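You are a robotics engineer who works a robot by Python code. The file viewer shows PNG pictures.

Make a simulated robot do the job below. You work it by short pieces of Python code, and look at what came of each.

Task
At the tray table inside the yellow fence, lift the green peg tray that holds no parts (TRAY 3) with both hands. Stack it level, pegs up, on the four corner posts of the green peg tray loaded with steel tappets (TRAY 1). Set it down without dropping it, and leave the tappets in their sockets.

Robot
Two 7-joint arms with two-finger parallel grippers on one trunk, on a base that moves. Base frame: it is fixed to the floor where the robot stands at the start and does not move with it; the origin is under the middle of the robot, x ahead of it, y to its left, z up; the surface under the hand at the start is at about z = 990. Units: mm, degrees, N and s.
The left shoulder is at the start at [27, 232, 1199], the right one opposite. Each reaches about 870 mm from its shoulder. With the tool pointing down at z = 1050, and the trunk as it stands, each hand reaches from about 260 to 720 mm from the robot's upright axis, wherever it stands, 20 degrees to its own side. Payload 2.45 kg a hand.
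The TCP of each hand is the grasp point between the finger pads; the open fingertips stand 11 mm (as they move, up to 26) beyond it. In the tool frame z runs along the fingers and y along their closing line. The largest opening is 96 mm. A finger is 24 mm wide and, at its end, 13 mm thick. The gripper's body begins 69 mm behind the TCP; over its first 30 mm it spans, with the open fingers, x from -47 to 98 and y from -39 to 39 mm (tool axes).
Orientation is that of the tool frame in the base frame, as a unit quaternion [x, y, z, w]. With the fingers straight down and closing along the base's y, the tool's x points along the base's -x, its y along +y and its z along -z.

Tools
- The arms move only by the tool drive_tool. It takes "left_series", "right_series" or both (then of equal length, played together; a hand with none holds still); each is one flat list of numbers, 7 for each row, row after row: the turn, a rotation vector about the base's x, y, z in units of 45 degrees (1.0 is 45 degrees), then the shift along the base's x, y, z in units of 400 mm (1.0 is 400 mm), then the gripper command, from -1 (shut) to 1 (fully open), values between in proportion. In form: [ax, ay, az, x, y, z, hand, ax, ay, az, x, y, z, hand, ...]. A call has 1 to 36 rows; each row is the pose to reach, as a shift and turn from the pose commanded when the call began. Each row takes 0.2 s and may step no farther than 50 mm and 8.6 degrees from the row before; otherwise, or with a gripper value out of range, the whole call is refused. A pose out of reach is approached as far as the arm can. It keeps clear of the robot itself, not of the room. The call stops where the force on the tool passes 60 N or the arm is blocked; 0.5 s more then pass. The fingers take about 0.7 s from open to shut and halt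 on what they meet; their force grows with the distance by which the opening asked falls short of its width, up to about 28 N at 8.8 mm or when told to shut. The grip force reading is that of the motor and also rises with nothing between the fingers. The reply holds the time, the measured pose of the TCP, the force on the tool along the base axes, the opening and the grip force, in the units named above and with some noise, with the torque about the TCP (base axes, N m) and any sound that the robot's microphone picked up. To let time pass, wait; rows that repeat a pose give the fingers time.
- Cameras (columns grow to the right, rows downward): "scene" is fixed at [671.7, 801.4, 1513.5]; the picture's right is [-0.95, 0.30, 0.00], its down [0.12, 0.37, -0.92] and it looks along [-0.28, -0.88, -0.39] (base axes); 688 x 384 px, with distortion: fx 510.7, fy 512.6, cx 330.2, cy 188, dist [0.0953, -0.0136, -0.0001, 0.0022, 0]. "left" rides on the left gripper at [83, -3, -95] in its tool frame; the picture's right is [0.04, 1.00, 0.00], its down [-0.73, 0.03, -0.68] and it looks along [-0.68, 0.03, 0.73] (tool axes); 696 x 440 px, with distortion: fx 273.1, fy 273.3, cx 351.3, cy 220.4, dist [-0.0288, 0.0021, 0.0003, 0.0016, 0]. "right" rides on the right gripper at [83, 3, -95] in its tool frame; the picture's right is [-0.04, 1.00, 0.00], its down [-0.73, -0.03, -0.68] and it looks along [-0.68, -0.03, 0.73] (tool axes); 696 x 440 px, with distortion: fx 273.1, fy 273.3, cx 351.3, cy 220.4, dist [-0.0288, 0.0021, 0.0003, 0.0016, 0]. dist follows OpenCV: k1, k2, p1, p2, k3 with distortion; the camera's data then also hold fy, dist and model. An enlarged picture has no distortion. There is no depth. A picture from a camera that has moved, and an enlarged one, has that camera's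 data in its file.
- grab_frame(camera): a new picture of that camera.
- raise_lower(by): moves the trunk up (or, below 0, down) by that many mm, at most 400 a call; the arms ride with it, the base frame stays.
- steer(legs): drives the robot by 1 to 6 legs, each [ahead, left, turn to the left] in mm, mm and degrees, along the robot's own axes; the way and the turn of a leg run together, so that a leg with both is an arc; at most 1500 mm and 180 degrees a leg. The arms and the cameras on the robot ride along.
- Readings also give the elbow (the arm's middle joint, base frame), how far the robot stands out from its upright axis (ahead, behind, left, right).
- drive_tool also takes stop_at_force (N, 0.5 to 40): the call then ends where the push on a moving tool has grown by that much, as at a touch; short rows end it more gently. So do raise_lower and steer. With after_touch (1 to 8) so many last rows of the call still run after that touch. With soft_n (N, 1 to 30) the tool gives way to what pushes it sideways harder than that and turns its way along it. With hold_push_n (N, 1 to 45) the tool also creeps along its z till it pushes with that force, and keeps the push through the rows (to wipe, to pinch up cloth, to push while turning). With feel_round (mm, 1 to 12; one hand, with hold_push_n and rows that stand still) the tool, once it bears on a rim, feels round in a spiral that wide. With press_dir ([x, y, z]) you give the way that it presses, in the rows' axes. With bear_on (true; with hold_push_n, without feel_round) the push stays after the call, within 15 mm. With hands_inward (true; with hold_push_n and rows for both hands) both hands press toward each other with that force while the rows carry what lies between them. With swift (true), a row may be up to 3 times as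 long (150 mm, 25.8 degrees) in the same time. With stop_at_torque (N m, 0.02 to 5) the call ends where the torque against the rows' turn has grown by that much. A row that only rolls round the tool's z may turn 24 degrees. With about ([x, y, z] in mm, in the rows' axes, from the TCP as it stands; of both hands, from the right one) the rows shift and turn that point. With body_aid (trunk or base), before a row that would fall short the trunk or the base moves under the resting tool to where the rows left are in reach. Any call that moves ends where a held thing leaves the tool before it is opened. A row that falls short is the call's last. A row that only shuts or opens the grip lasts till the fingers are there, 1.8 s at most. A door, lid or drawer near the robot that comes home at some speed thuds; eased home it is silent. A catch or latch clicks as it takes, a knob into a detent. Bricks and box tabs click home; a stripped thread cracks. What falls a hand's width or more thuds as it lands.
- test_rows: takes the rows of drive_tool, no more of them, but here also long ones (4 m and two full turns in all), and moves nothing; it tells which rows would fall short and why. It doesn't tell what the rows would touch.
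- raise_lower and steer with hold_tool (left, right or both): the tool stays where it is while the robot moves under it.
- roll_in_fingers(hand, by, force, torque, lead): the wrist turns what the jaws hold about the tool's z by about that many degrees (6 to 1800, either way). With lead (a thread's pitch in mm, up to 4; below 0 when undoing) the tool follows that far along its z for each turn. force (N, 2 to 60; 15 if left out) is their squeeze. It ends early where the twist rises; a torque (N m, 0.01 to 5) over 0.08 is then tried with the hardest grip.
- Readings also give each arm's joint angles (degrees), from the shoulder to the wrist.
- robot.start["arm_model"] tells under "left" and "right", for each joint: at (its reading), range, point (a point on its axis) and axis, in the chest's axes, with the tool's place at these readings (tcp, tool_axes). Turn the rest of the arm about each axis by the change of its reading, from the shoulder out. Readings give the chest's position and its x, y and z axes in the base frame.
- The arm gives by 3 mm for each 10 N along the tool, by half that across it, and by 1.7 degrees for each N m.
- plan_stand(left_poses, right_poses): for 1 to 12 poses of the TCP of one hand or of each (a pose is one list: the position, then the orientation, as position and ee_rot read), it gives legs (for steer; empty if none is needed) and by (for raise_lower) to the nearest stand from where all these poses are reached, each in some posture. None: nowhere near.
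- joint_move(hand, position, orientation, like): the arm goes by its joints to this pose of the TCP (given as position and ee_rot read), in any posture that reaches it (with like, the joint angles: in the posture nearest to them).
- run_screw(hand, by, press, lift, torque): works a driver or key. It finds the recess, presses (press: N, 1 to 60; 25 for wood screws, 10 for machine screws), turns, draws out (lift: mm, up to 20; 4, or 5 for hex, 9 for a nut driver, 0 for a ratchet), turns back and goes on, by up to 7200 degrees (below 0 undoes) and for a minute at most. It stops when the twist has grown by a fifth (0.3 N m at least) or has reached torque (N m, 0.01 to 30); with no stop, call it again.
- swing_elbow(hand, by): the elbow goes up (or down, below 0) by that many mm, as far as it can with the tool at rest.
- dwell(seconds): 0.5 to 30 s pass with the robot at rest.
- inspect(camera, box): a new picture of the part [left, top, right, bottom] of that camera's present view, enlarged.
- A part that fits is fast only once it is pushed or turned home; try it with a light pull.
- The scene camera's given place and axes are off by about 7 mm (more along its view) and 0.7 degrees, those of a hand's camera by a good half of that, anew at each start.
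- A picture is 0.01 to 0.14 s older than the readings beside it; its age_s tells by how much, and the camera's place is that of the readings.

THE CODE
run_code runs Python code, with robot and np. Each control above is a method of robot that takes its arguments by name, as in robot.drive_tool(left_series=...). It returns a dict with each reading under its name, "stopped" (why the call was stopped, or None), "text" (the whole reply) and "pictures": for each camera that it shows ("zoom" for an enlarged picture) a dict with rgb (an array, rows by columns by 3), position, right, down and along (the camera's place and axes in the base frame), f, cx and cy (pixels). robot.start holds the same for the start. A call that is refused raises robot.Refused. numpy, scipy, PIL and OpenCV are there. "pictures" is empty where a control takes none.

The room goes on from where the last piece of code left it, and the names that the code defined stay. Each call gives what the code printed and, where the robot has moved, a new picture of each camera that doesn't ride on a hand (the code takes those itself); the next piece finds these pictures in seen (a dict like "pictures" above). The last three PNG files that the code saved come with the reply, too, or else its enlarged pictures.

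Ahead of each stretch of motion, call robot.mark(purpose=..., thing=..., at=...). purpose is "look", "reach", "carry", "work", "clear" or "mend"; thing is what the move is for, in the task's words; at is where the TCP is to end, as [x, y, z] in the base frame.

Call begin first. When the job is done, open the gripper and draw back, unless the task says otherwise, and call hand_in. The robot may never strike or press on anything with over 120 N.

Request:
begin()

```text
The code runs in /workdir/runs/start0.
time_s: 0.0
left_position: [109.9, 225.2, 408.7]
left_ee_rot: [0.102, 0.993, 0.0, 0.057]
left_contact_force: [0.8, -0.3, -0.2]
left_wrist_torque: [0.01, 0.02, 0.02]
left_gripper_width: 96.0
left_grasp_force: 0.1
left_joint angles: [-23.7, 5.8, -10.3, 66.4, -0.1, -33.6, 0.3]
left_elbow: [-94.1, 263.7, 876.5]
right_position: [418.2, -174.0, 1242.4]
right_ee_rot: [0.0, 1.0, 0.001, -0.001]
right_contact_force: [0.1, 0.4, -0.3]
right_wrist_torque: [-0.02, -0.01, -0.02]
right_gripper_width: 96.1
right_grasp_force: 0.0
right_joint angles: [120.8, 40.4, -84.4, 100.8, -62.6, 108.7, -113.9]
right_elbow: [267.4, -432.9, 1334.0]
trunk travel left (down, up): [-366.0, 201.0]
robot x, y, heading: [2.2, -2.4, -0.1]
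stands out: [468.0, 277.0, 320.0, 502.0]
chest position: [8.2, 0.0, 1198.2]
chest axes: [[0.9994, 0.0, -0.0344], [0.0, 1.0, 0.0005], [0.0344, -0.0005, 0.9994]]
at 0 s; pictures: scene
```

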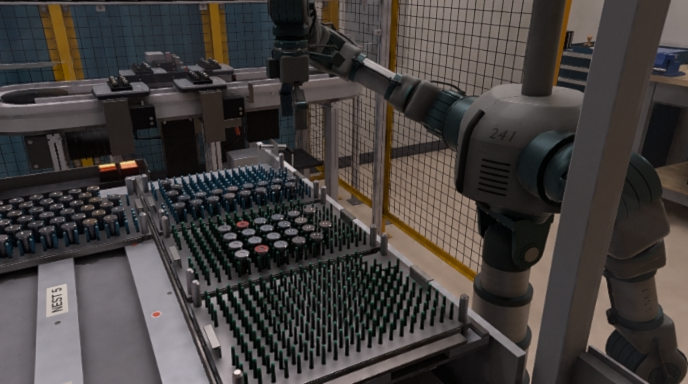

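```python
from PIL import Image
import json
print(robot.start.keys())
print(robot.start['text'])
print(json.dumps(robot.start['arm_model'],default=lambda o:o.tolist() if hasattr(o,'tolist') else str(o)))
def save(p,name,sc=1):
    im=Image.fromarray(p['rgb'])
    if sc!=1: im=im.resize((int(im.width*sc),int(im.height*sc)),Image.LANCZOS)
    im.save(name)
r=robot.grab_frame(camera='scene'); S0=r['pictures']['scene']; print({k:v for k,v in S0.items() if k!='rgb'})
save(S0,'s0.png',2)
r=robot.grab_frame(camera='right'); R0=r['pictures']['right']; print({k:v for k,v in R0.items() if k!='rgb'})
save(R0,'r0.png',2)
r=robot.grab_frame(camera='left'); L0=r['pictures']['left']
save(L0,'l0.png',1)
```

```text
dict_keys(['stopped', 'text', 'time_s', 'left_position', 'left_ee_rot', 'left_contact_force', 'left_wrist_torque', 'left_gripper_width', 'left_grasp_force', 'left_joint angles', 'left_elbow', 'right_position', 'right_ee_rot', 'right_contact_force', 'right_wrist_torque', 'right_gripper_width', 'right_grasp_force', 'right_joint angles', 'right_elbow', 'trunk travel left (down, up)', 'robot x, y, heading', 'stands out', 'chest position', 'chest axes', 'pictures', 'arm_model'])
time_s: 0.0
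left_position: [109.9, 225.2, 408.7]
left_ee_rot: [0.102, 0.993, 0.0, 0.057]
left_contact_force: [0.8, -0.3, -0.2]
left_wrist_torque: [0.01, 0.02, 0.02]
left_gripper_width: 96.0
left_grasp_force: 0.1
left_joint angles: [-23.7, 5.8, -10.3, 66.4, -0.1, -33.6, 0.3]
left_elbow: [-94.1, 263.7, 876.5]
right_position: [418.2, -174.0, 1242.4]
right_ee_rot: [0.0, 1.0, 0.001, -0.001]
right_contact_force: [0.1, 0.4, -0.3]
right_wrist_torque: [-0.02, -0.01, -0.02]
right_gripper_width: 96.1
right_grasp_force: 0.0
right_joint angles: [120.8, 40.4, -84.4, 100.8, -62.6, 108.7, -113.9]
right_elbow: [267.4, -432.9, 1334.0]
trunk travel left (down, up): [-366.0, 201.0]
robot x, y, heading: [2.2, -2.4, -0.1]
stands out: [468.0, 277.0, 320.0, 502.0]
chest position: [8.2, 0.0, 1198.2]
chest axes: [[0.9994, 0.0, -0.0344], [0.0, 1.0, 0.0005], [0.0344, -0.0005, 0.9994]]
{"left": {"at": [-23.68, 5.81, -10.33, 66.39, -0.07, -33.61, 0.29], "range": [[-66.0, 170.0], [-23.0, 147.0], [-147.0, 147.0], [2.0, 144.0], [-164.0, 164.0], [-115.0, 115.0], [-172.0, 172.0]], "point": [[17.6, 162.1, 1.1], [17.6, 233.0, 1.1], [-23.3, 243.4, -92.8], [-91.7, 262.2, -324.4], [-46.7, 254.7, -419.9], [95.5, 228.1, -579.5], [103.7, 227.5, -633.9]], "axis": [[0.0, -1.0, 0.0005], [0.9166, -0.0002, -0.3998], [0.3978, -0.1008, 0.9119], [-0.2043, -0.9787, -0.0191], [-0.6602, 0.1234, 0.7409], [-0.2051, -0.9785, -0.0198], [-0.1499, 0.0114, 0.9886]], "slides": [false, false, false, false, false, false, false], "tcp": [126.5, 225.8, -783.8], "tool_axes": [[-0.9682, 0.2008, -0.1492], [0.2002, 0.9796, 0.0191], [0.1499, -0.0114, -0.9886]]}, "right": {"at": [120.76, 40.43, -84.4, 100.81, -62.65, 108.72, -113.92], "range": [[-66.0, 170.0], [-23.0, 147.0], [-147.0, 147.0], [2.0, 144.0], [-164.0, 164.0], [-115.0, 115.0], [-172.0, 172.0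]], "point": [[17.6, -160.8, 1.3], [17.6, -231.7, 1.3], [84.9, -298.5, 41.6], [257.2, -431.2, 148.1], [317.3, -358.4, 196.0], [397.5, -171.9, 267.9], [399.5, -171.9, 213.0]], "axis": [[0.0, -1.0, 0.0005], [0.5132, -0.0005, -0.8583], [0.6533, -0.6483, 0.391], [-0.5651, -0.0738, 0.8217], [0.3724, 0.8659, 0.3339], [-0.9135, 0.4055, -0.0326], [0.0354, -0.0006, -0.9994]], "slides": [false, false, false, false, false, false, false], "tcp": [404.9, -172.0, 61.5], "tool_axes": [[-0.9994, 0.0, -0.0354], [0.0, 1.0, -0.0006], [0.0354, -0.0006, -0.9994]]}}
{'position': array([ 671.7,  801.4, 1513.5]), 'right': array([-0.9536,  0.301 ,  0.    ]), 'down': array([ 0.1173,  0.3714, -0.921 ]), 'along': array([-0.2773, -0.8783, -0.3895]), 'f': 510.7, 'cx': 330.2, 'cy': 188.0, 'fy': 512.6, 'dist': array([ 0.0953, -0.0136, -0.0001,  0.0022,  0.    ]), 'model': 'radial', 'age_s': 0.072}
{'position': array([ 336.4, -170.9, 1338.3]), 'right': array([0.0403, 0.9992, 0.001 ]), 'down': array([ 0.734 , -0.0302,  0.6785]), 'along': array([ 0.678 , -0.0266, -0.7346]), 'f': 273.1, 'cx': 351.3, 'cy': 220.4, 'fy': 273.3, 'dist': array([-0.0288,  0.0021,  0.0003,  0.0016,  0.    ]), 'model': 'radial', 'age_s': 0.076}
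at 0 s; pictures: s0.png, r0.png, l0.png
```

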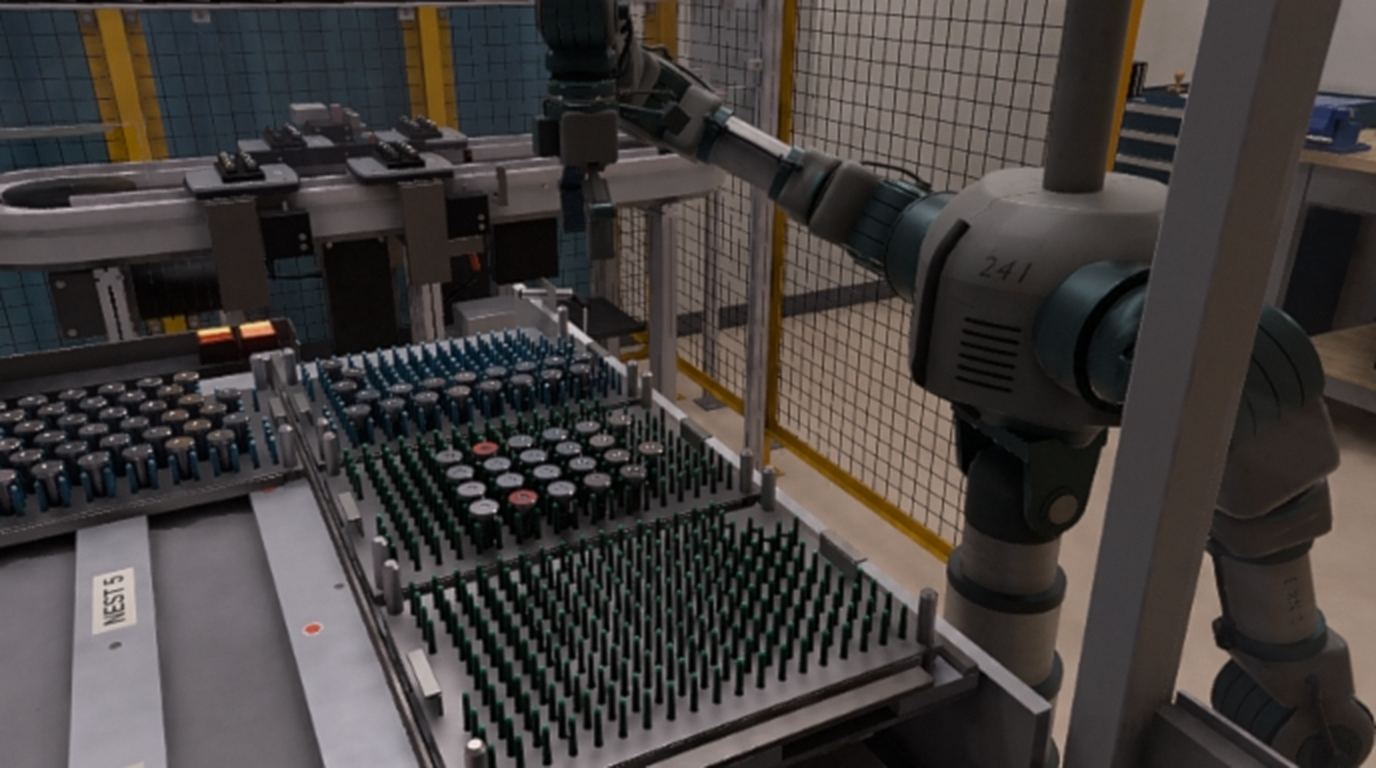

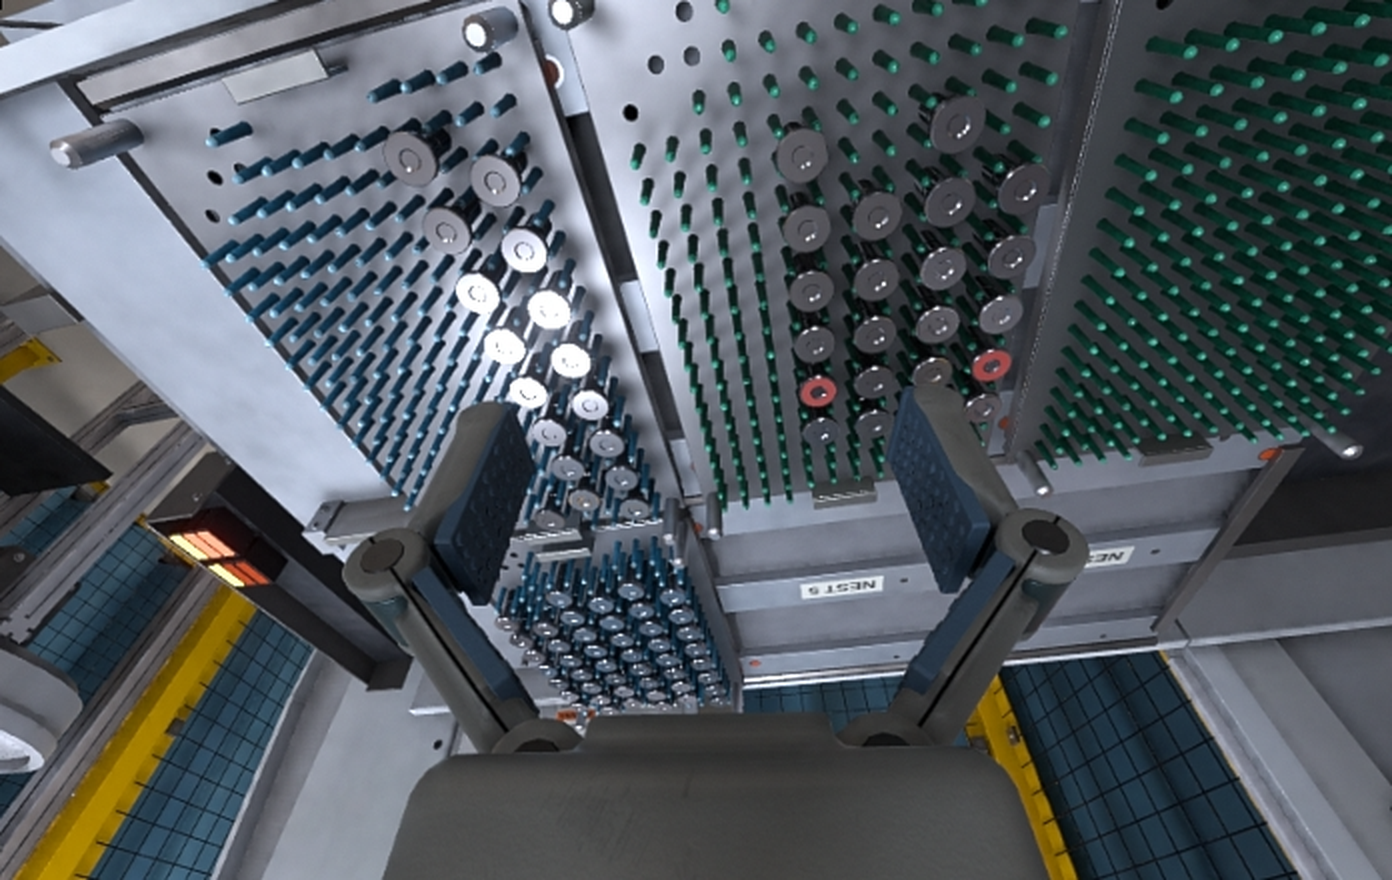

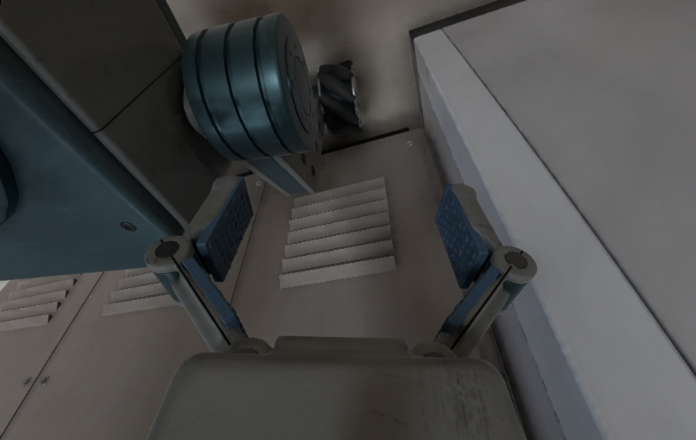

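```python
def zoom(cam,box,name):
    r=robot.inspect(camera=cam,box=box); p=r['pictures']['zoom']; save(p,name); return p
Z1=zoom('scene',[170,220,330,384],'z1.png')
Z2=zoom('scene',[350,200,510,360],'z2.png')
Z3=zoom('scene',[120,160,280,320],'z3.png')
print({k:v for k,v in Z1.items() if k!='rgb'},Z1['rgb'].shape)
```

```text
{'position': array([ 671.7,  801.4, 1513.5]), 'right': array([-0.9536,  0.301 ,  0.    ]), 'down': array([ 0.1173,  0.3714, -0.921 ]), 'along': array([-0.2773, -0.8783, -0.3895]), 'f': 1211.7, 'cx': 532.8, 'cy': -75.2, 'age_s': 0.072} (382, 688, 3)
at 0 s; pictures: z1.png, z2.png, z3.png
```

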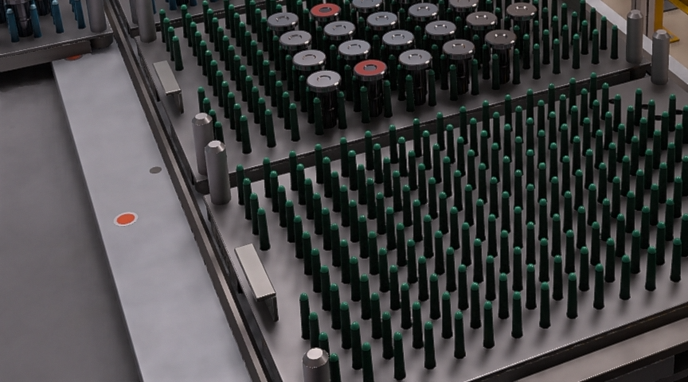

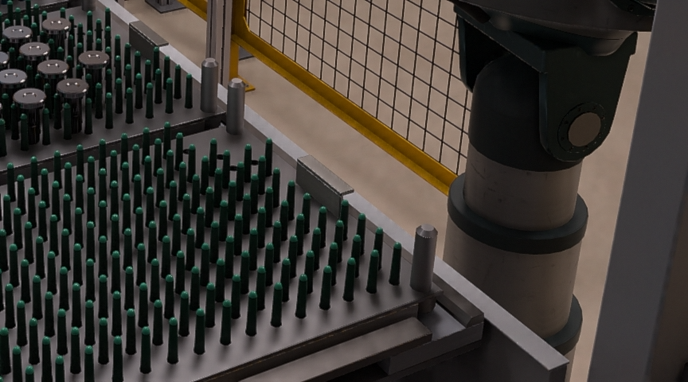

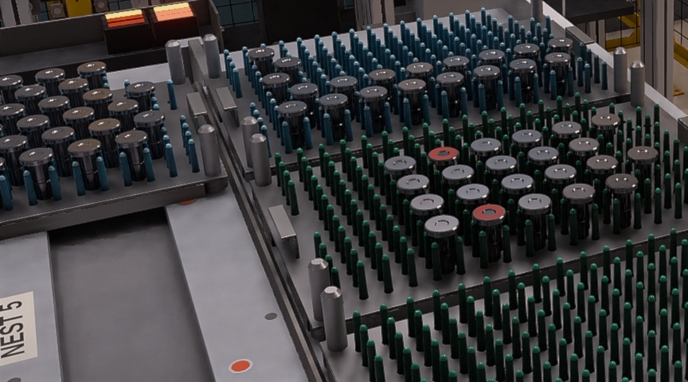

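```python
Z4=zoom('scene',[160,310,275,374],'z4.png')
Z5=zoom('scene',[380,250,495,314],'z5.png')
Z6=zoom('scene',[400,286,515,350],'z6.png')
```

```text
at 0 s; pictures: z4.png, z5.png, z6.png
```

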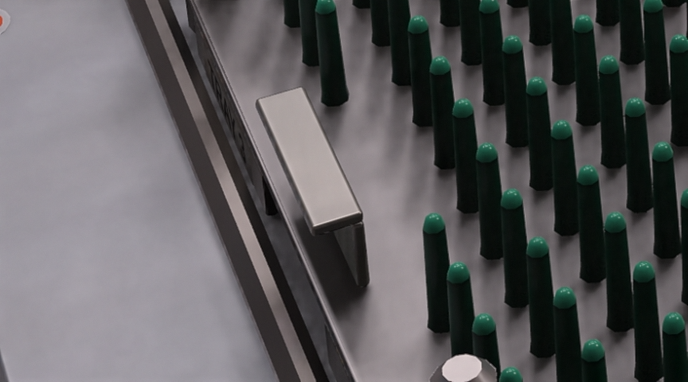

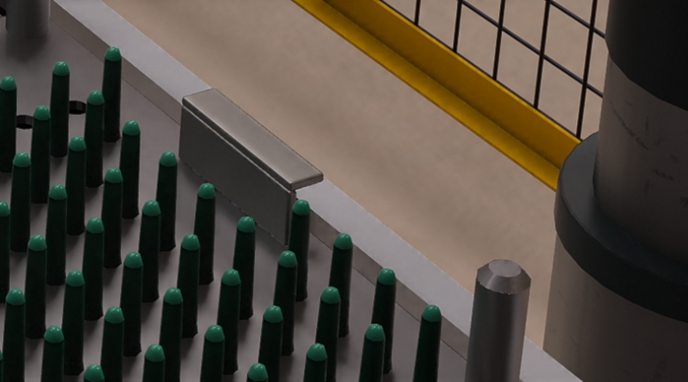

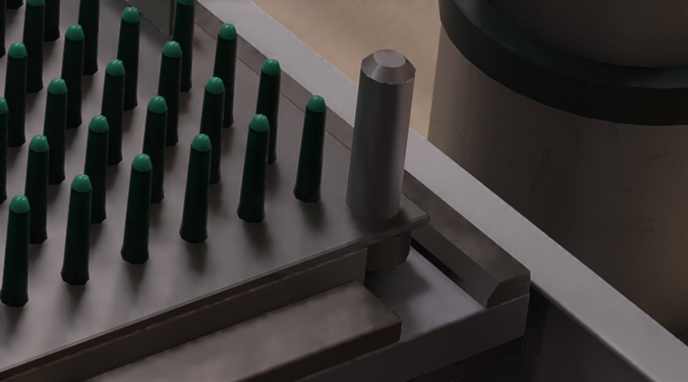

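```python
Z7=zoom('right',[10,0,190,114],'z7.png')
Z8=zoom('right',[496,170,696,296],'z8.png')
Z9=zoom('right',[200,0,380,114],'z9.png')
```

```text
at 0 s; pictures: z7.png, z8.png, z9.png
```

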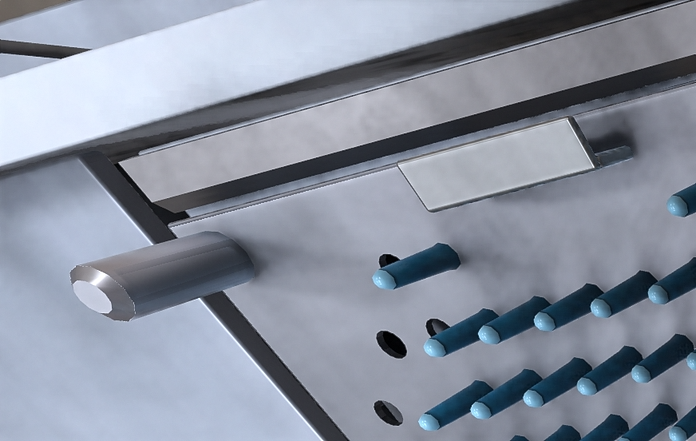

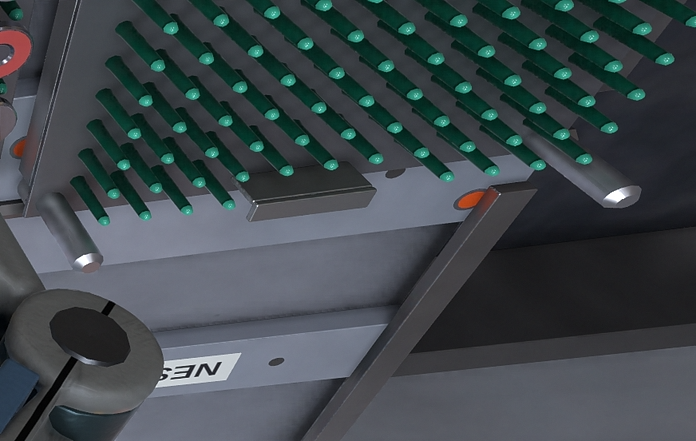

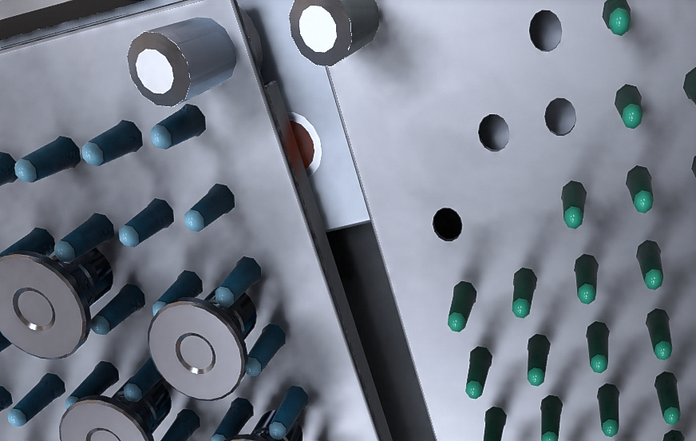

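```python
import cv2
from scipy.spatial.transform import Rotation as Rot
from PIL import ImageDraw
np.set_printoptions(precision=2,suppress=True,linewidth=160)
def KD(p):
    K=np.array([[p['f'],0,p['cx']],[0,p.get('fy',p['f']),p['cy']],[0,0,1.]])
    D=np.array(p.get('dist',np.zeros(5)),float)
    return K,D
def ray(p,u,v):
    K,D=KD(p)
    x,y=cv2.undistortPoints(np.array([[[u,v]]],float),K,D)[0,0]
    d=x*np.array(p['right'])+y*np.array(p['down'])+np.array(p['along'])
    return np.array(p['position'],float),d/np.linalg.norm(d)
def proj(p,P):
    P=np.atleast_2d(np.array(P,float))-np.array(p['position'])
    Q=np.stack([P@p['right'],P@p['down'],P@p['along']],1)
    K,D=KD(p)
    return cv2.projectPoints(Q,np.zeros(3),np.zeros(3),K,D)[0][:,0]
def tri(*rays):
    A=np.zeros((3,3));b=np.zeros(3)
    for o,d in rays:
        M=np.eye(3)-np.outer(d,d);A+=M;b+=M@o
    X=np.linalg.solve(A,b)
    return X,[float(np.linalg.norm(np.cross(X-o,d))) for o,d in rays]
def atz(r,z):
    o,d=r; return o+d*(z-o[2])/d[2]
sc={'3nl':(928,594),'3nr':(768,472),'3fr':(391,565),'3fl':(475,745),'1nl':(747,453),'1nr':(647,375),'1fl':(380,541),'1fr':(330,436),'Bnl':(632,365),'Bnr':(562,310),'Bfl':(323,422),'Bfr':(288,352)}
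rc={'Bnr':(62,157),'Bnl':(476,34),'1nr':(562,10),'1fr':(715,535),'Bfl':(677,539),'3fr':(1043,490),'3fl':(1351,451)}
for k in rc:
    print(k,tri(ray(S0,sc[k][0]/2-.25,sc[k][1]/2-.25),ray(R0,rc[k][0]/2-.25,rc[k][1]/2-.25)))
def zoomat(cam,u,v,w=114):
    W,H=(688,384) if cam=='scene' else (696,440)
    h=w*H/W
    l=min(max(0,u-w/2),W-w); t=min(max(0,v-h/2),H-h)
    return robot.inspect(camera=cam,box=[int(round(l)),int(round(t)),int(round(l+w)),int(round(t+h))])['pictures']['zoom']
def montage(items,name,half=40,sc=4,cols=4):
    # items: (label,pic,(u,v))
    n=len(items);rows=(n+cols-1)//cols;S=2*half*sc
    M=Image.new('RGB',(cols*S,rows*S))
    for i,(lab,p,(u,v)) in enumerate(items):
        u0=int(round(u))-half;v0=int(round(v))-half
        im=Image.fromarray(p['rgb']).crop((u0,v0,u0+2*half,v0+2*half)).resize((S,S),Image.BICUBIC)
        d=ImageDraw.Draw(im)
        x=(u-u0+.5)*sc;y=(v-v0+.5)*sc
        d.line([x-8,y,x+8,y],fill='red');d.line([x,y-8,x,y+8],fill='red')
        d.text((3,3),f'{lab} ({u:.1f},{v:.1f})',fill='yellow')
        M.paste(im,((i%cols)*S,(i//cols)*S))
    M.save(name)
ZS={};its=[]
for k,(u,v) in sc.items():
    u=u/2-.25;v=v/2-.25
    z=zoomat('scene',u,v);o,d=ray(S0,u,v);uv=proj(z,o+1000*d)[0]
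    ZS[k]=[z,uv];its.append((k,z,uv))
montage(its,'m1.png')
ZR={};its=[]
for k,(u,v) in rc.items():
    u=u/2-.25;v=v/2-.25
    z=zoomat('right',u,v,116);o,d=ray(R0,u,v);uv=proj(z,o+1000*d)[0]
    ZR[k]=[z,uv];its.append((k,z,uv))
montage(its,'m2.png')
```

```text
Bnr (array([ 398.97, -500.12, 1049.75]), [4.328777279129982, 4.328777279130069])
Bnl (array([ 363.96, -269.91, 1055.88]), [5.098645035488052, 5.098645035488021])
1nr (array([ 357.45, -230.97, 1058.34]), [4.827565981405871, 4.82756598140598])
1fr (array([ 706.95, -176.46, 1057.14]), [2.9192044963618535, 2.9192044963619397])
Bfl (array([ 712.44, -209.17, 1057.48]), [4.037633319029574, 4.037633319029512])
3fr (array([ 663.6 ,   79.12, 1057.42]), [4.460357705053959, 4.460357705054382])
3fl (array([ 627.99,  294.79, 1058.33]), [3.408888971866628, 3.4088889718666335])
at 0 s; pictures: m1.png, m2.png
```

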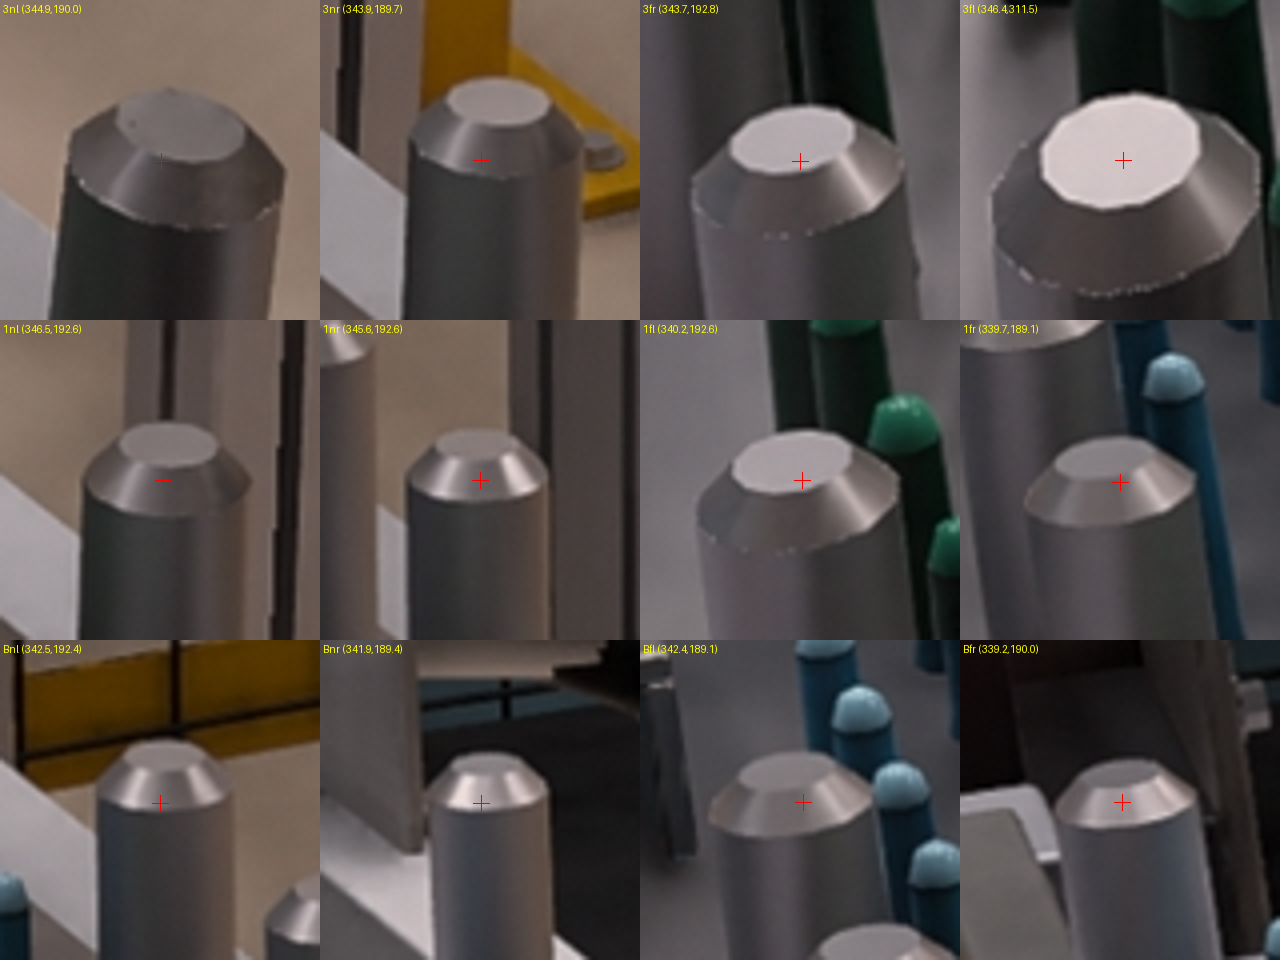

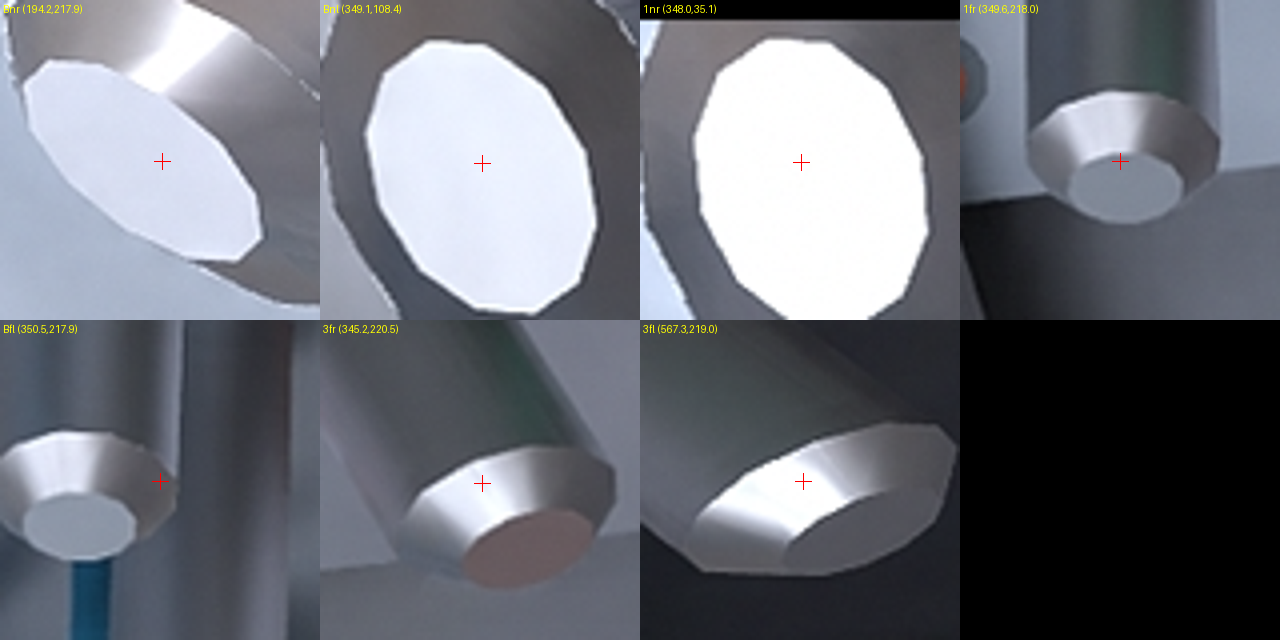

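```python
from scipy.optimize import least_squares
ms={'3nl':(181-162,126-160),'3nr':(499-481,101-160),'3fr':(793-800,139-161),'3fl':(1120-1123,151-160),'1nl':(169-163,444-480),'1nr':(476-480,445-480),'1fl':(792-802,461-480),'1fr':(1107-1120,458-482),'Bnl':(6,756-803),'Bnr':(6,763-803),'Bfl':(787-803,771-802),'Bfr':(2,772-802)}
mr={'Bnr':(143-162,-1),'Bnl':(0,14),'1nr':(10,21),'1fr':(6,27),'Bfl':(-80,45),'3fr':(47,66),'3fl':(59,50)}
obs=[]
for k,d in ms.items(): obs.append(('S',k,ZS[k][0],ZS[k][1]+np.array(d)/4))
for k,d in mr.items(): obs.append(('R',k,ZR[k][0],ZR[k][1]+np.array(d)/4))
def corr(p,c):
    # c: shift in camera axes (mm), rotation in camera axes (deg)
    A=np.stack([p['right'],p['down'],p['along']],1)
    U,_,Vt=np.linalg.svd(A);A=U@Vt
    B=A@Rot.from_rotvec(np.radians(c[3:])).as_matrix()
    q=dict(p);q['position']=np.array(p['position'])+A@c[:3];q['right'],q['down'],q['along']=B.T
    return q
def post(t,L,W,z,k):
    a=np.radians(t[2]);ex=np.array([np.cos(a),np.sin(a),0]);ey=np.array([-np.sin(a),np.cos(a),0])
    return np.array([t[0],t[1],z])+ex*L/2*(1 if k[0]=='f' else -1)+ey*W/2*(1 if k[1]=='l' else -1)
def res(x):
    cs={'S':x[0:6],'R':x[6:12]};L,W,z=x[12:15];T={'3':x[15:18],'1':x[18:21],'B':x[21:24]}
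    r=[]
    for c,k,p,uv in obs:
        e=proj(corr(p,cs[c]),post(T[k[0]],L,W,z,k[1:]))[0]-uv
        r+=list(e/1.0)
    r+=list(x[0:3]/np.array([6,6,9]))+list(x[3:6]/.6)+list(x[6:9]/3)+list(x[9:12]/.4)
    return np.array(r)
x0=np.r_[np.zeros(12),355,222,1058,470,160,9,515,-95,9,555,-350,9]
s=least_squares(res,x0);X=s.x
print(X);print(res(X))
print(np.sqrt(np.diag(np.linalg.inv(s.jac.T@s.jac))))
```

```text
[   1.88    5.74    3.04    0.22    0.39    0.3    -0.36    1.27   -0.8     0.15    0.13    0.04  350.62  219.98 1061.94  469.58  163.38    8.83  509.42
  -92.7     8.84  549.1  -347.84    8.83]
[-0.14 -0.13  0.08  0.18  0.17  0.19 -0.09  0.01 -0.18  0.17  0.43 -0.05  0.06  0.09 -0.18 -0.16 -0.16 -0.38  0.12  0.17  0.37 -0.29 -0.42  0.19 -0.08 -0.17
  0.06  0.15 -0.08  0.06  0.09 -0.11  0.14  0.02 -0.19  0.01  0.13 -0.01  0.31  0.96  0.34  0.37  0.65  0.5  -0.12  0.42 -0.27  0.37  0.31  0.09]
[4.48 3.28 8.57 0.04 0.23 0.1  2.98 2.8  2.76 0.1  0.17 0.19 3.12 1.96 3.64 2.91 3.49 0.26 3.02 2.86 0.25 3.54 3.83 0.25]
at 0 s; pictures: none, as the robot has not moved
```

```python
cS=X[0:6];cR=X[6:12]
ang=np.radians(8.83);EX=np.array([np.cos(ang),np.sin(ang),0]);EY=np.array([-np.sin(ang),np.cos(ang),0]);EZ=np.array([0,0,1.])
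C3=np.array([X[15],X[16],0]);C1=np.array([X[18],X[19],0])
def tf(P): P=np.array(P)-C3; return np.array([P@EX,P@EY,P[2]])
def ft(q): return C3+q[0]*EX+q[1]*EY+q[2]*EZ
for z in (1030,1035,1040,1045):
    print(z,'far',[tf(atz(ray(corr(Z4,cS),*uv),z))[:2] for uv in [(257,99),(302,87),(362,213),(312,226)]])
    print(z,'near',[tf(atz(ray(corr(Z5,cS),*uv),z))[:2] for uv in [(182,97),(215,88),(324,175),(291,185)]])
    print(z,'farR',[tf(atz(ray(corr(Z8,cR),*uv),z))[:2] for uv in [(249,221),(253,203),(376,188),(367,206)]])
for z in (1005,1010,1015):
    print(z,'handle foot',tf(atz(ray(corr(Z4,cS),368,284),z)),tf(atz(ray(corr(Z4,cS),357,288),z)),tf(atz(ray(corr(Z5,cS),287,246),z)),'post foot',tf(atz(ray(corr(Z6,cS),373,205),z)))
for z in (1040,1045,1050):
    print(z,'pegs',[tf(atz(ray(corr(Z4,cS),*uv),z))[:2] for uv in [(326,0),(418,20),(440,60),(462,103),(486,148),(511,193),(433,218),(457,267)]])
    print(z,'pegs',[tf(atz(ray(corr(Z5,cS),*uv),z))[:2] for uv in [(113,50),(131,124),(168,155),(207,186),(246,219),(302,202),(344,237)]])
Za=zoom('scene',[440,250,688,384],'za.png')
Zb=zoom('scene',[440,0,688,250],'zb.png')
Zc=zoom('scene',[150,255,265,319],'zc.png')
```

```text
1030 far [array([183.27, -37.03]), array([172.26, -36.65]), array([171.97,  15.59]), array([183.48,  14.78])]
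1030 near [array([-182.57,  -37.  ]), array([-194.25,  -36.76]), array([-194.04,   16.03]), array([-182.61,   15.96])]
1030 farR [array([195.3, -17.8]), array([182.15, -20.22]), array([182.77,  34.18]), array([195.25,  35.2 ])]
1035 far [array([184.45, -30.35]), array([173.55, -29.98]), array([173.27,  21.72]), array([184.66,  20.91])]
1035 near [array([-177.56,  -30.33]), array([-189.11,  -30.09]), array([-188.91,   22.15]), array([-177.6 ,   22.08])]
1035 farR [array([189.2 , -22.52]), array([176.27, -24.9 ]), array([176.87,  28.61]), array([189.15,  29.62])]
1040 far [array([185.63, -23.68]), array([174.85, -23.31]), array([174.57,  27.84]), array([185.83,  27.04])]
1040 near [array([-172.54,  -23.66]), array([-183.98,  -23.42]), array([-183.78,   28.27]), array([-172.58,   28.2 ])]
1040 farR [array([183.1 , -27.24]), array([170.38, -29.58]), array([170.97,  23.05]), array([183.05,  24.04])]
1045 far [array([186.81, -17.  ]), array([176.14, -16.64]), array([175.86,  33.96]), array([187.01,  33.17])]
1045 near [array([-167.53,  -16.98]), array([-178.84,  -16.75]), array([-178.64,   34.38]), array([-167.57,   34.31])]
1045 farR [array([177.  , -31.96]), array([164.49, -34.26]), array([165.08,  17.49]), array([176.95,  18.47])]
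1005 handle foot [ 171.19   10.32 1005.  ] [ 173.88   10.49 1005.  ] [-187.4   10.6 1005. ] post foot [-187.33   98.02 1005.  ]
1010 handle foot [ 172.43   16.2  1010.  ] [ 175.09   16.36 1010.  ] [-182.59   16.47 1010.  ] post foot [-182.52  103.02 1010.  ]
1015 handle foot [ 173.67   22.07 1015.  ] [ 176.31   22.23 1015.  ] [-177.77   22.34 1015.  ] post foot [-177.71  108.01 1015.  ]
1040 pegs [array([160.44, -54.9 ]), array([142.28, -36.4 ]), array([142.17, -18.4 ]), array([142.41,   0.03]), array([142.45,  18.63]), array([142.27,  36.57]), array([160.71,  36.8 ]), array([160.78,  54.99])]
1040 pegs [array([-169.67,  -55.01]), array([-151.12,  -18.14]), array([-151.15,    0.16]), array([-151.68,   18.09]), array([-151.61,   36.22]), array([-170.15,   36.4 ]), array([-169.88,   55.17])]
1045 pegs [array([161.89, -47.89]), array([143.93, -29.59]), array([143.82, -11.78]), array([144.05,   6.45]), array([144.09,  24.85]), array([143.92,  42.6 ]), array([162.16,  42.82]), array([162.22,  60.82])]
1045 pegs [array([-164.68,  -48.  ]), array([-146.34,  -11.52]), array([-146.37,    6.58]), array([-146.89,   24.32]), array([-146.82,   42.25]), array([-165.16,   42.43]), array([-164.9,   61. ])]
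1050 pegs [array([163.34, -40.88]), array([145.57, -22.78]), array([145.46,  -5.16]), array([145.69,  12.87]), array([145.73,  31.07]), array([145.56,  48.63]), array([163.6 ,  48.85]), array([163.67,  66.66])]
1050 pegs [array([-159.7 ,  -40.99]), array([-141.55,   -4.91]), array([-141.59,   13.  ]), array([-142.1 ,   30.55]), array([-142.03,   48.28]), array([-160.17,   48.46]), array([-159.91,   66.83])]
at 0 s; pictures: za.png, zb.png, zc.png
```

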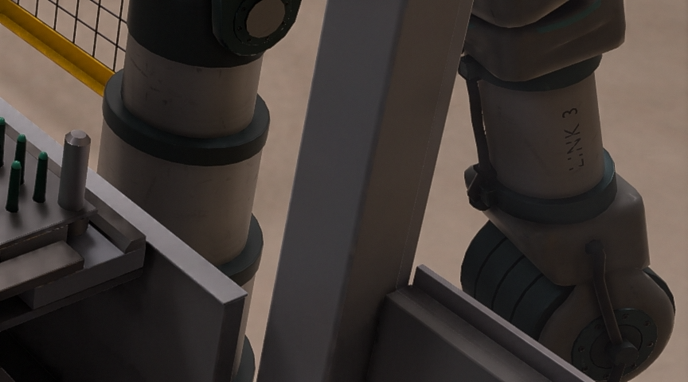

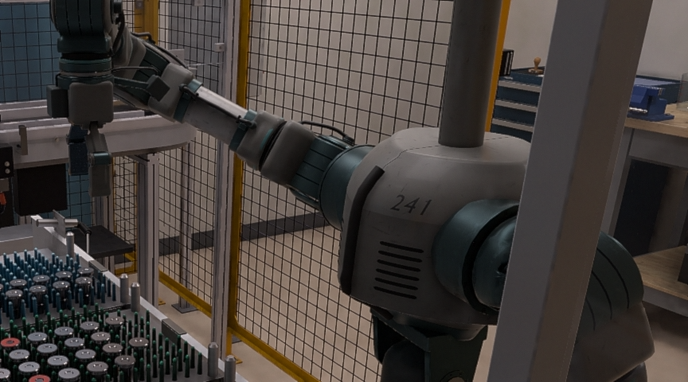

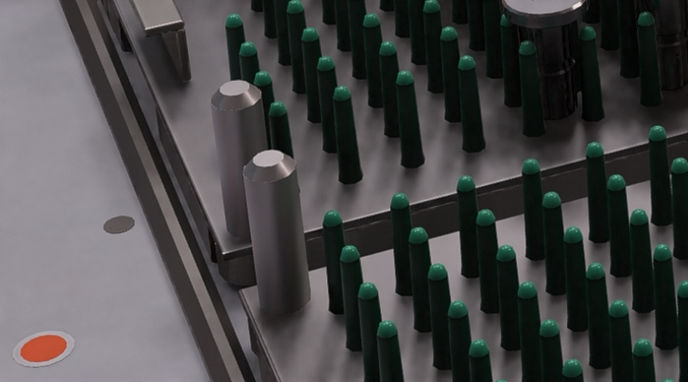

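```python
save(L0,'l0.png',2)
print({k:v for k,v in L0.items() if k!='rgb'})
for uv in [(409,31),(522,0),(322,152),(409,127)]:
    P=atz(ray(L0,*uv),0);print(uv,P,tf(P))
for uv in [(415,40),(424,128),(465,250),(550,430),(442,30),(696,378),(418,45),(600,440)]:
    o,d=ray(L0,*uv);print(uv,'azim',np.degrees(np.arctan2(d[1],d[0])),'slope',d[2]/np.hypot(d[0],d[1]))
Sc=corr(S0,cS)
for uv in [(1065,768),(1210,0),(1140,768),(1277,0),(1335,0),(1172,700)]:
    o,d=ray(Sc,uv[0]/2,uv[1]/2);print(uv,'azim',np.degrees(np.arctan2(d[1],d[0])),[ (o+d*(y-o[1])/d[1]).round() for y in (330,370,410,450)])
for z in (990,1000,1010):
    print(z,[ (atz(ray(Sc,u/2,v/2),z).round(),tf(atz(ray(Sc,u/2,v/2),z)).round()) for u,v in [(1050,708),(1036,713),(660,392),(1180,692),(1300,768)]])
print(tf([2,-2,0]),tf([110,225,409]))
```

```text
{'position': array([ 17.2, 239.4, 493.9]), 'right': array([0.16, 0.99, 0.01]), 'down': array([ 0.64, -0.11,  0.76]), 'along': array([ 0.75, -0.12, -0.65]), 'f': 273.1, 'cx': 351.3, 'cy': 220.4, 'fy': 273.3, 'dist': array([-0.03,  0.  ,  0.  ,  0.  ,  0.  ]), 'model': 'radial', 'age_s': 0.077}
(409, 31) [155.27 311.2    0.  ] [-287.9   194.32    0.  ]
(522, 0) [140.42 474.68   0.  ] [-277.47  358.14    0.  ]
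(322, 152) [351.24 125.23   0.  ] [-122.8   -19.53    0.  ]
(409, 127) [322.13 310.26   0.  ] [-123.16  167.78    0.  ]
(415, 40) azim 28.077828200761033 slope -2.8658547583033824
(424, 128) azim 17.86445340779423 slope -1.5066593477489818
(465, 250) azim 17.765697383487332 slope -0.609161903187418
(550, 430) azim 21.19343559867165 slope -0.03285675834450486
(442, 30) azim 40.23939361940789 slope -2.6062763912763005
(696, 378) azim 39.70364476447703 slope -0.10480656771944204
(418, 45) azim 28.240749693591948 slope -2.719478952055816
(600, 440) azim 26.692147124275778 slope -0.008006454117164444
(1065, 768) azim -134.18866147838142 [array([211., 330., 954.]), array([ 250.,  370., 1001.]), array([ 289.,  410., 1048.]), array([ 328.,  450., 1095.])]
(1210, 0) azim -134.04412359259445 [array([ 214.,  330., 1473.]), array([ 252.,  370., 1476.]), array([ 291.,  410., 1479.]), array([ 330.,  450., 1482.])]
(1140, 768) azim -138.10882144173075 [array([144., 330., 936.]), array([189., 370., 985.]), array([ 233.,  410., 1033.]), array([ 278.,  450., 1082.])]
(1277, 0) azim -136.61947642369637 [array([ 171.,  330., 1471.]), array([ 213.,  370., 1474.]), array([ 256.,  410., 1477.]), array([ 298.,  450., 1480.])]
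(1335, 0) azim -138.72670735597396 [array([ 133.,  330., 1469.]), array([ 178.,  370., 1473.]), array([ 224.,  410., 1476.]), array([ 269.,  450., 1479.])]
(1172, 700) azim -138.99076471428123 [array([128., 330., 994.]), array([ 174.,  370., 1038.]), array([ 220.,  410., 1081.]), array([ 266.,  450., 1125.])]
990 [(array([213., 309., 990.]), array([-231.,  183.,  990.])), (array([226., 310., 990.]), array([-218.,  183.,  990.])), (array([ 306., -325.,  990.]), array([-237., -457.,  990.])), (array([111., 321., 990.]), array([-330.,  210.,  990.])), (array([ 93., 402., 990.]), array([-336.,  294.,  990.]))]
1000 [(array([ 222.,  318., 1000.]), array([-221.,  191., 1000.])), (array([ 234.,  320., 1000.]), array([-208.,  191., 1000.])), (array([ 313., -303., 1000.]), array([-227., -437., 1000.])), (array([ 122.,  330., 1000.]), array([-318.,  218., 1000.])), (array([ 104.,  410., 1000.]), array([-323.,  300., 1000.]))]
1010 [(array([ 230.,  328., 1010.]), array([-211.,  199., 1010.])), (array([ 243.,  329., 1010.]), array([-199.,  199., 1010.])), (array([ 320., -281., 1010.]), array([-216., -416., 1010.])), (array([ 133.,  339., 1010.]), array([-306.,  225., 1010.])), (array([ 115.,  418., 1010.]), array([-311.,  306., 1010.]))]
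[-487.43  -91.64    0.  ] [-345.86  116.09  409.  ]
at 0 s; pictures: l0.png
```

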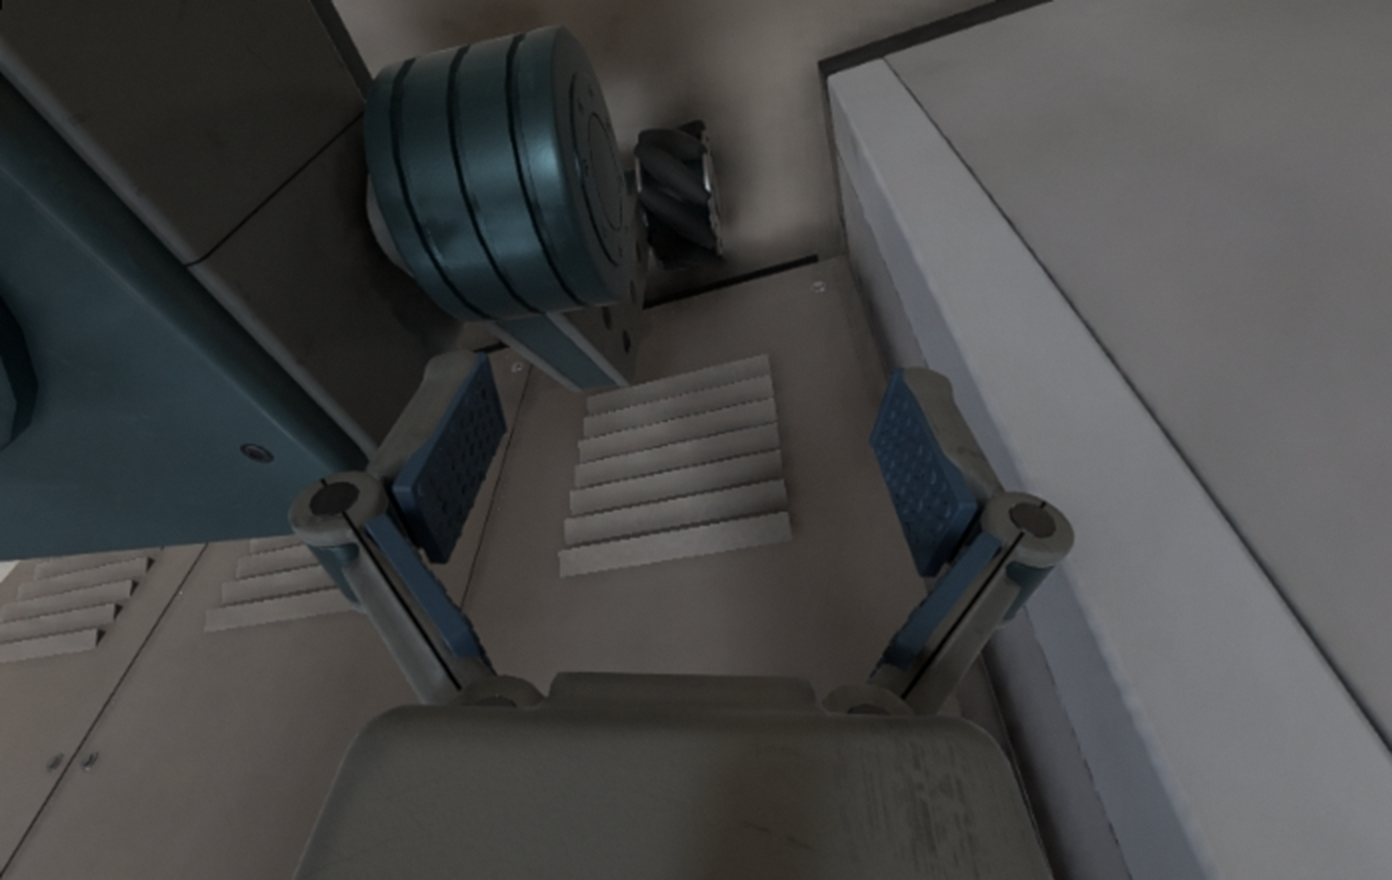

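```python
AM=robot.start['arm_model']
def chest(r): return np.array(r['chest position']),np.array(r['chest axes']).T
def fk(side,q,ch):
    m=AM[side];pts=np.array(m['point'],float);ax=np.array(m['axis'],float);ax/=np.linalg.norm(ax,axis=1)[:,None]
    R=np.eye(3);t=np.zeros(3);out=[];axs=[]
    for i in range(7):
        out.append(R@pts[i]+t);axs.append(R@ax[i])
        Ri=cv2.Rodrigues(ax[i]*np.radians(q[i]-m['at'][i]))[0]
        t=R@(pts[i]-Ri@pts[i])+t;R=R@Ri
    out.append(R@np.array(m['tcp'])+t)
    c,A=ch
    return np.array(out)@A.T+c,A@R@np.array(m['tool_axes']).T,np.array(axs)@A.T
st=robot.start
for s_ in ('left','right'):
    P,Rt,_=fk(s_,st[s_+'_joint angles'],chest(st));print(P,Rot.from_matrix(Rt).as_quat(),st[s_+'_position'],st[s_+'_elbow'])
for z in (50,76,100):
    print(z,[tf(atz(ray(L0,u/2,v/2),z)).round() for u,v in [(680,195),(705,122),(722,258),(650,268)]],[atz(ray(L0,u/2,v/2),z).round() for u,v in [(680,195),(705,122),(722,258),(650,268)]])
zoom('left',[270,40,440,210],'zl.png')
def toolR(camside,tilt):
    # camside +1: camera toward tray +y. tilt>0: wrist leans toward tray +y
    z=-(np.cos(np.radians(tilt))*EZ+np.sin(np.radians(tilt))*EY)
    x=camside*(np.cos(np.radians(tilt))*EY-np.sin(np.radians(tilt))*EZ)
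    return np.stack([x,np.cross(z,x),z],1)
def pose(q,R): return list(ft(q))+list(Rot.from_matrix(R).as_quat())
for cl in (1,-1):
  for cr in (1,-1):
    print(cl,cr,'Lfar',robot.plan_stand(left_poses=[pose([180,0,1047],toolR(cl,0)),pose([180,-259,1100],toolR(cl,0))],right_poses=[pose([-180,0,1047],toolR(cr,0)),pose([-180,-259,1100],toolR(cr,0))])['text'])
    print(cl,cr,'Rfar',robot.plan_stand(right_poses=[pose([180,0,1047],toolR(cr,0)),pose([180,-259,1100],toolR(cr,0))],left_poses=[pose([-180,0,1047],toolR(cl,0)),pose([-180,-259,1100],toolR(cl,0))])['text'])
print(robot.test_rows(left_series=[0,0,0,.3,0,.8,1, 0,0,0,.5,0,1.9,1]))
```

```text
[[  25.83  162.1  1198.77]
 [  25.83  233.   1198.81]
 [ -18.31  243.43 1106.39]
 [ -94.72  262.32  877.32]
 [ -53.04  254.89  780.32]
 [  83.58  228.45  615.89]
 [  89.91  227.9   561.24]
 [ 107.56  226.32  410.65]] [0.1  0.99 0.   0.06] [109.9, 225.2, 408.7] [-94.1, 263.7, 876.5]
[[  25.83 -160.8  1198.81]
 [  25.83 -231.7  1198.78]
 [  94.48 -298.48 1236.77]
 [ 270.34 -431.13 1337.37]
 [ 331.99 -358.32 1383.24]
 [ 414.51 -171.82 1452.46]
 [ 414.63 -171.77 1397.52]
 [ 414.82 -171.72 1245.93]] [-0.  1.  0.  0.] [418.2, -174.0, 1242.4] [267.4, -432.9, 1334.0]
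50 [array([-244.,   66.,   50.]), array([-290.,  103.,   50.]), array([-178.,   83.,   50.]), array([-189.,   17.,   50.])] [array([218., 191.,  50.]), array([167., 220.,  50.]), array([281., 218.,  50.]), array([280., 152.,  50.])]
76 [array([-255.,   71.,   76.]), array([-299.,  105.,   76.]), array([-193.,   86.,   76.]), array([-203.,   25.,   76.])] [array([207., 194.,  76.]), array([158., 221.,  76.]), array([266., 219.,  76.]), array([265., 157.,  76.])]
100 [array([-265.,   75.,  100.]), array([-307.,  107.,  100.]), array([-207.,   90.,  100.]), array([-217.,   32.,  100.])] [array([196., 197., 100.]), array([150., 222., 100.]), array([251., 220., 100.]), array([251., 161., 100.])]
1 1 Lfar legs: None
by: None
1 1 Rfar legs: None
by: None
1 -1 Lfar legs: None
by: None
1 -1 Rfar legs: None
by: None
-1 1 Lfar legs: None
by: None
-1 1 Rfar legs: None
by: None
-1 -1 Lfar legs: None
by: None
-1 -1 Rfar legs: None
by: None
{'stopped': None, 'text': 'left hand would fall short: row 2 (row 2: joint 4, 6 at its end (1 is at the shoulder); short by 359.0 mm and 0.0 degrees; another posture of the arm reaches the last pose; with body_aid the robot looks for a place from which the rows are in reach)', 'left hand would fall short': 'row 2 (row 2: joint 4, 6 at its end (1 is at the shoulder); short by 359.0 mm and 0.0 degrees; another posture of the arm reaches the last pose; with body_aid the robot looks for a place from which the rows are in reach)', 'pictures': {}}
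at 0 s; pictures: scene, zl.png
```

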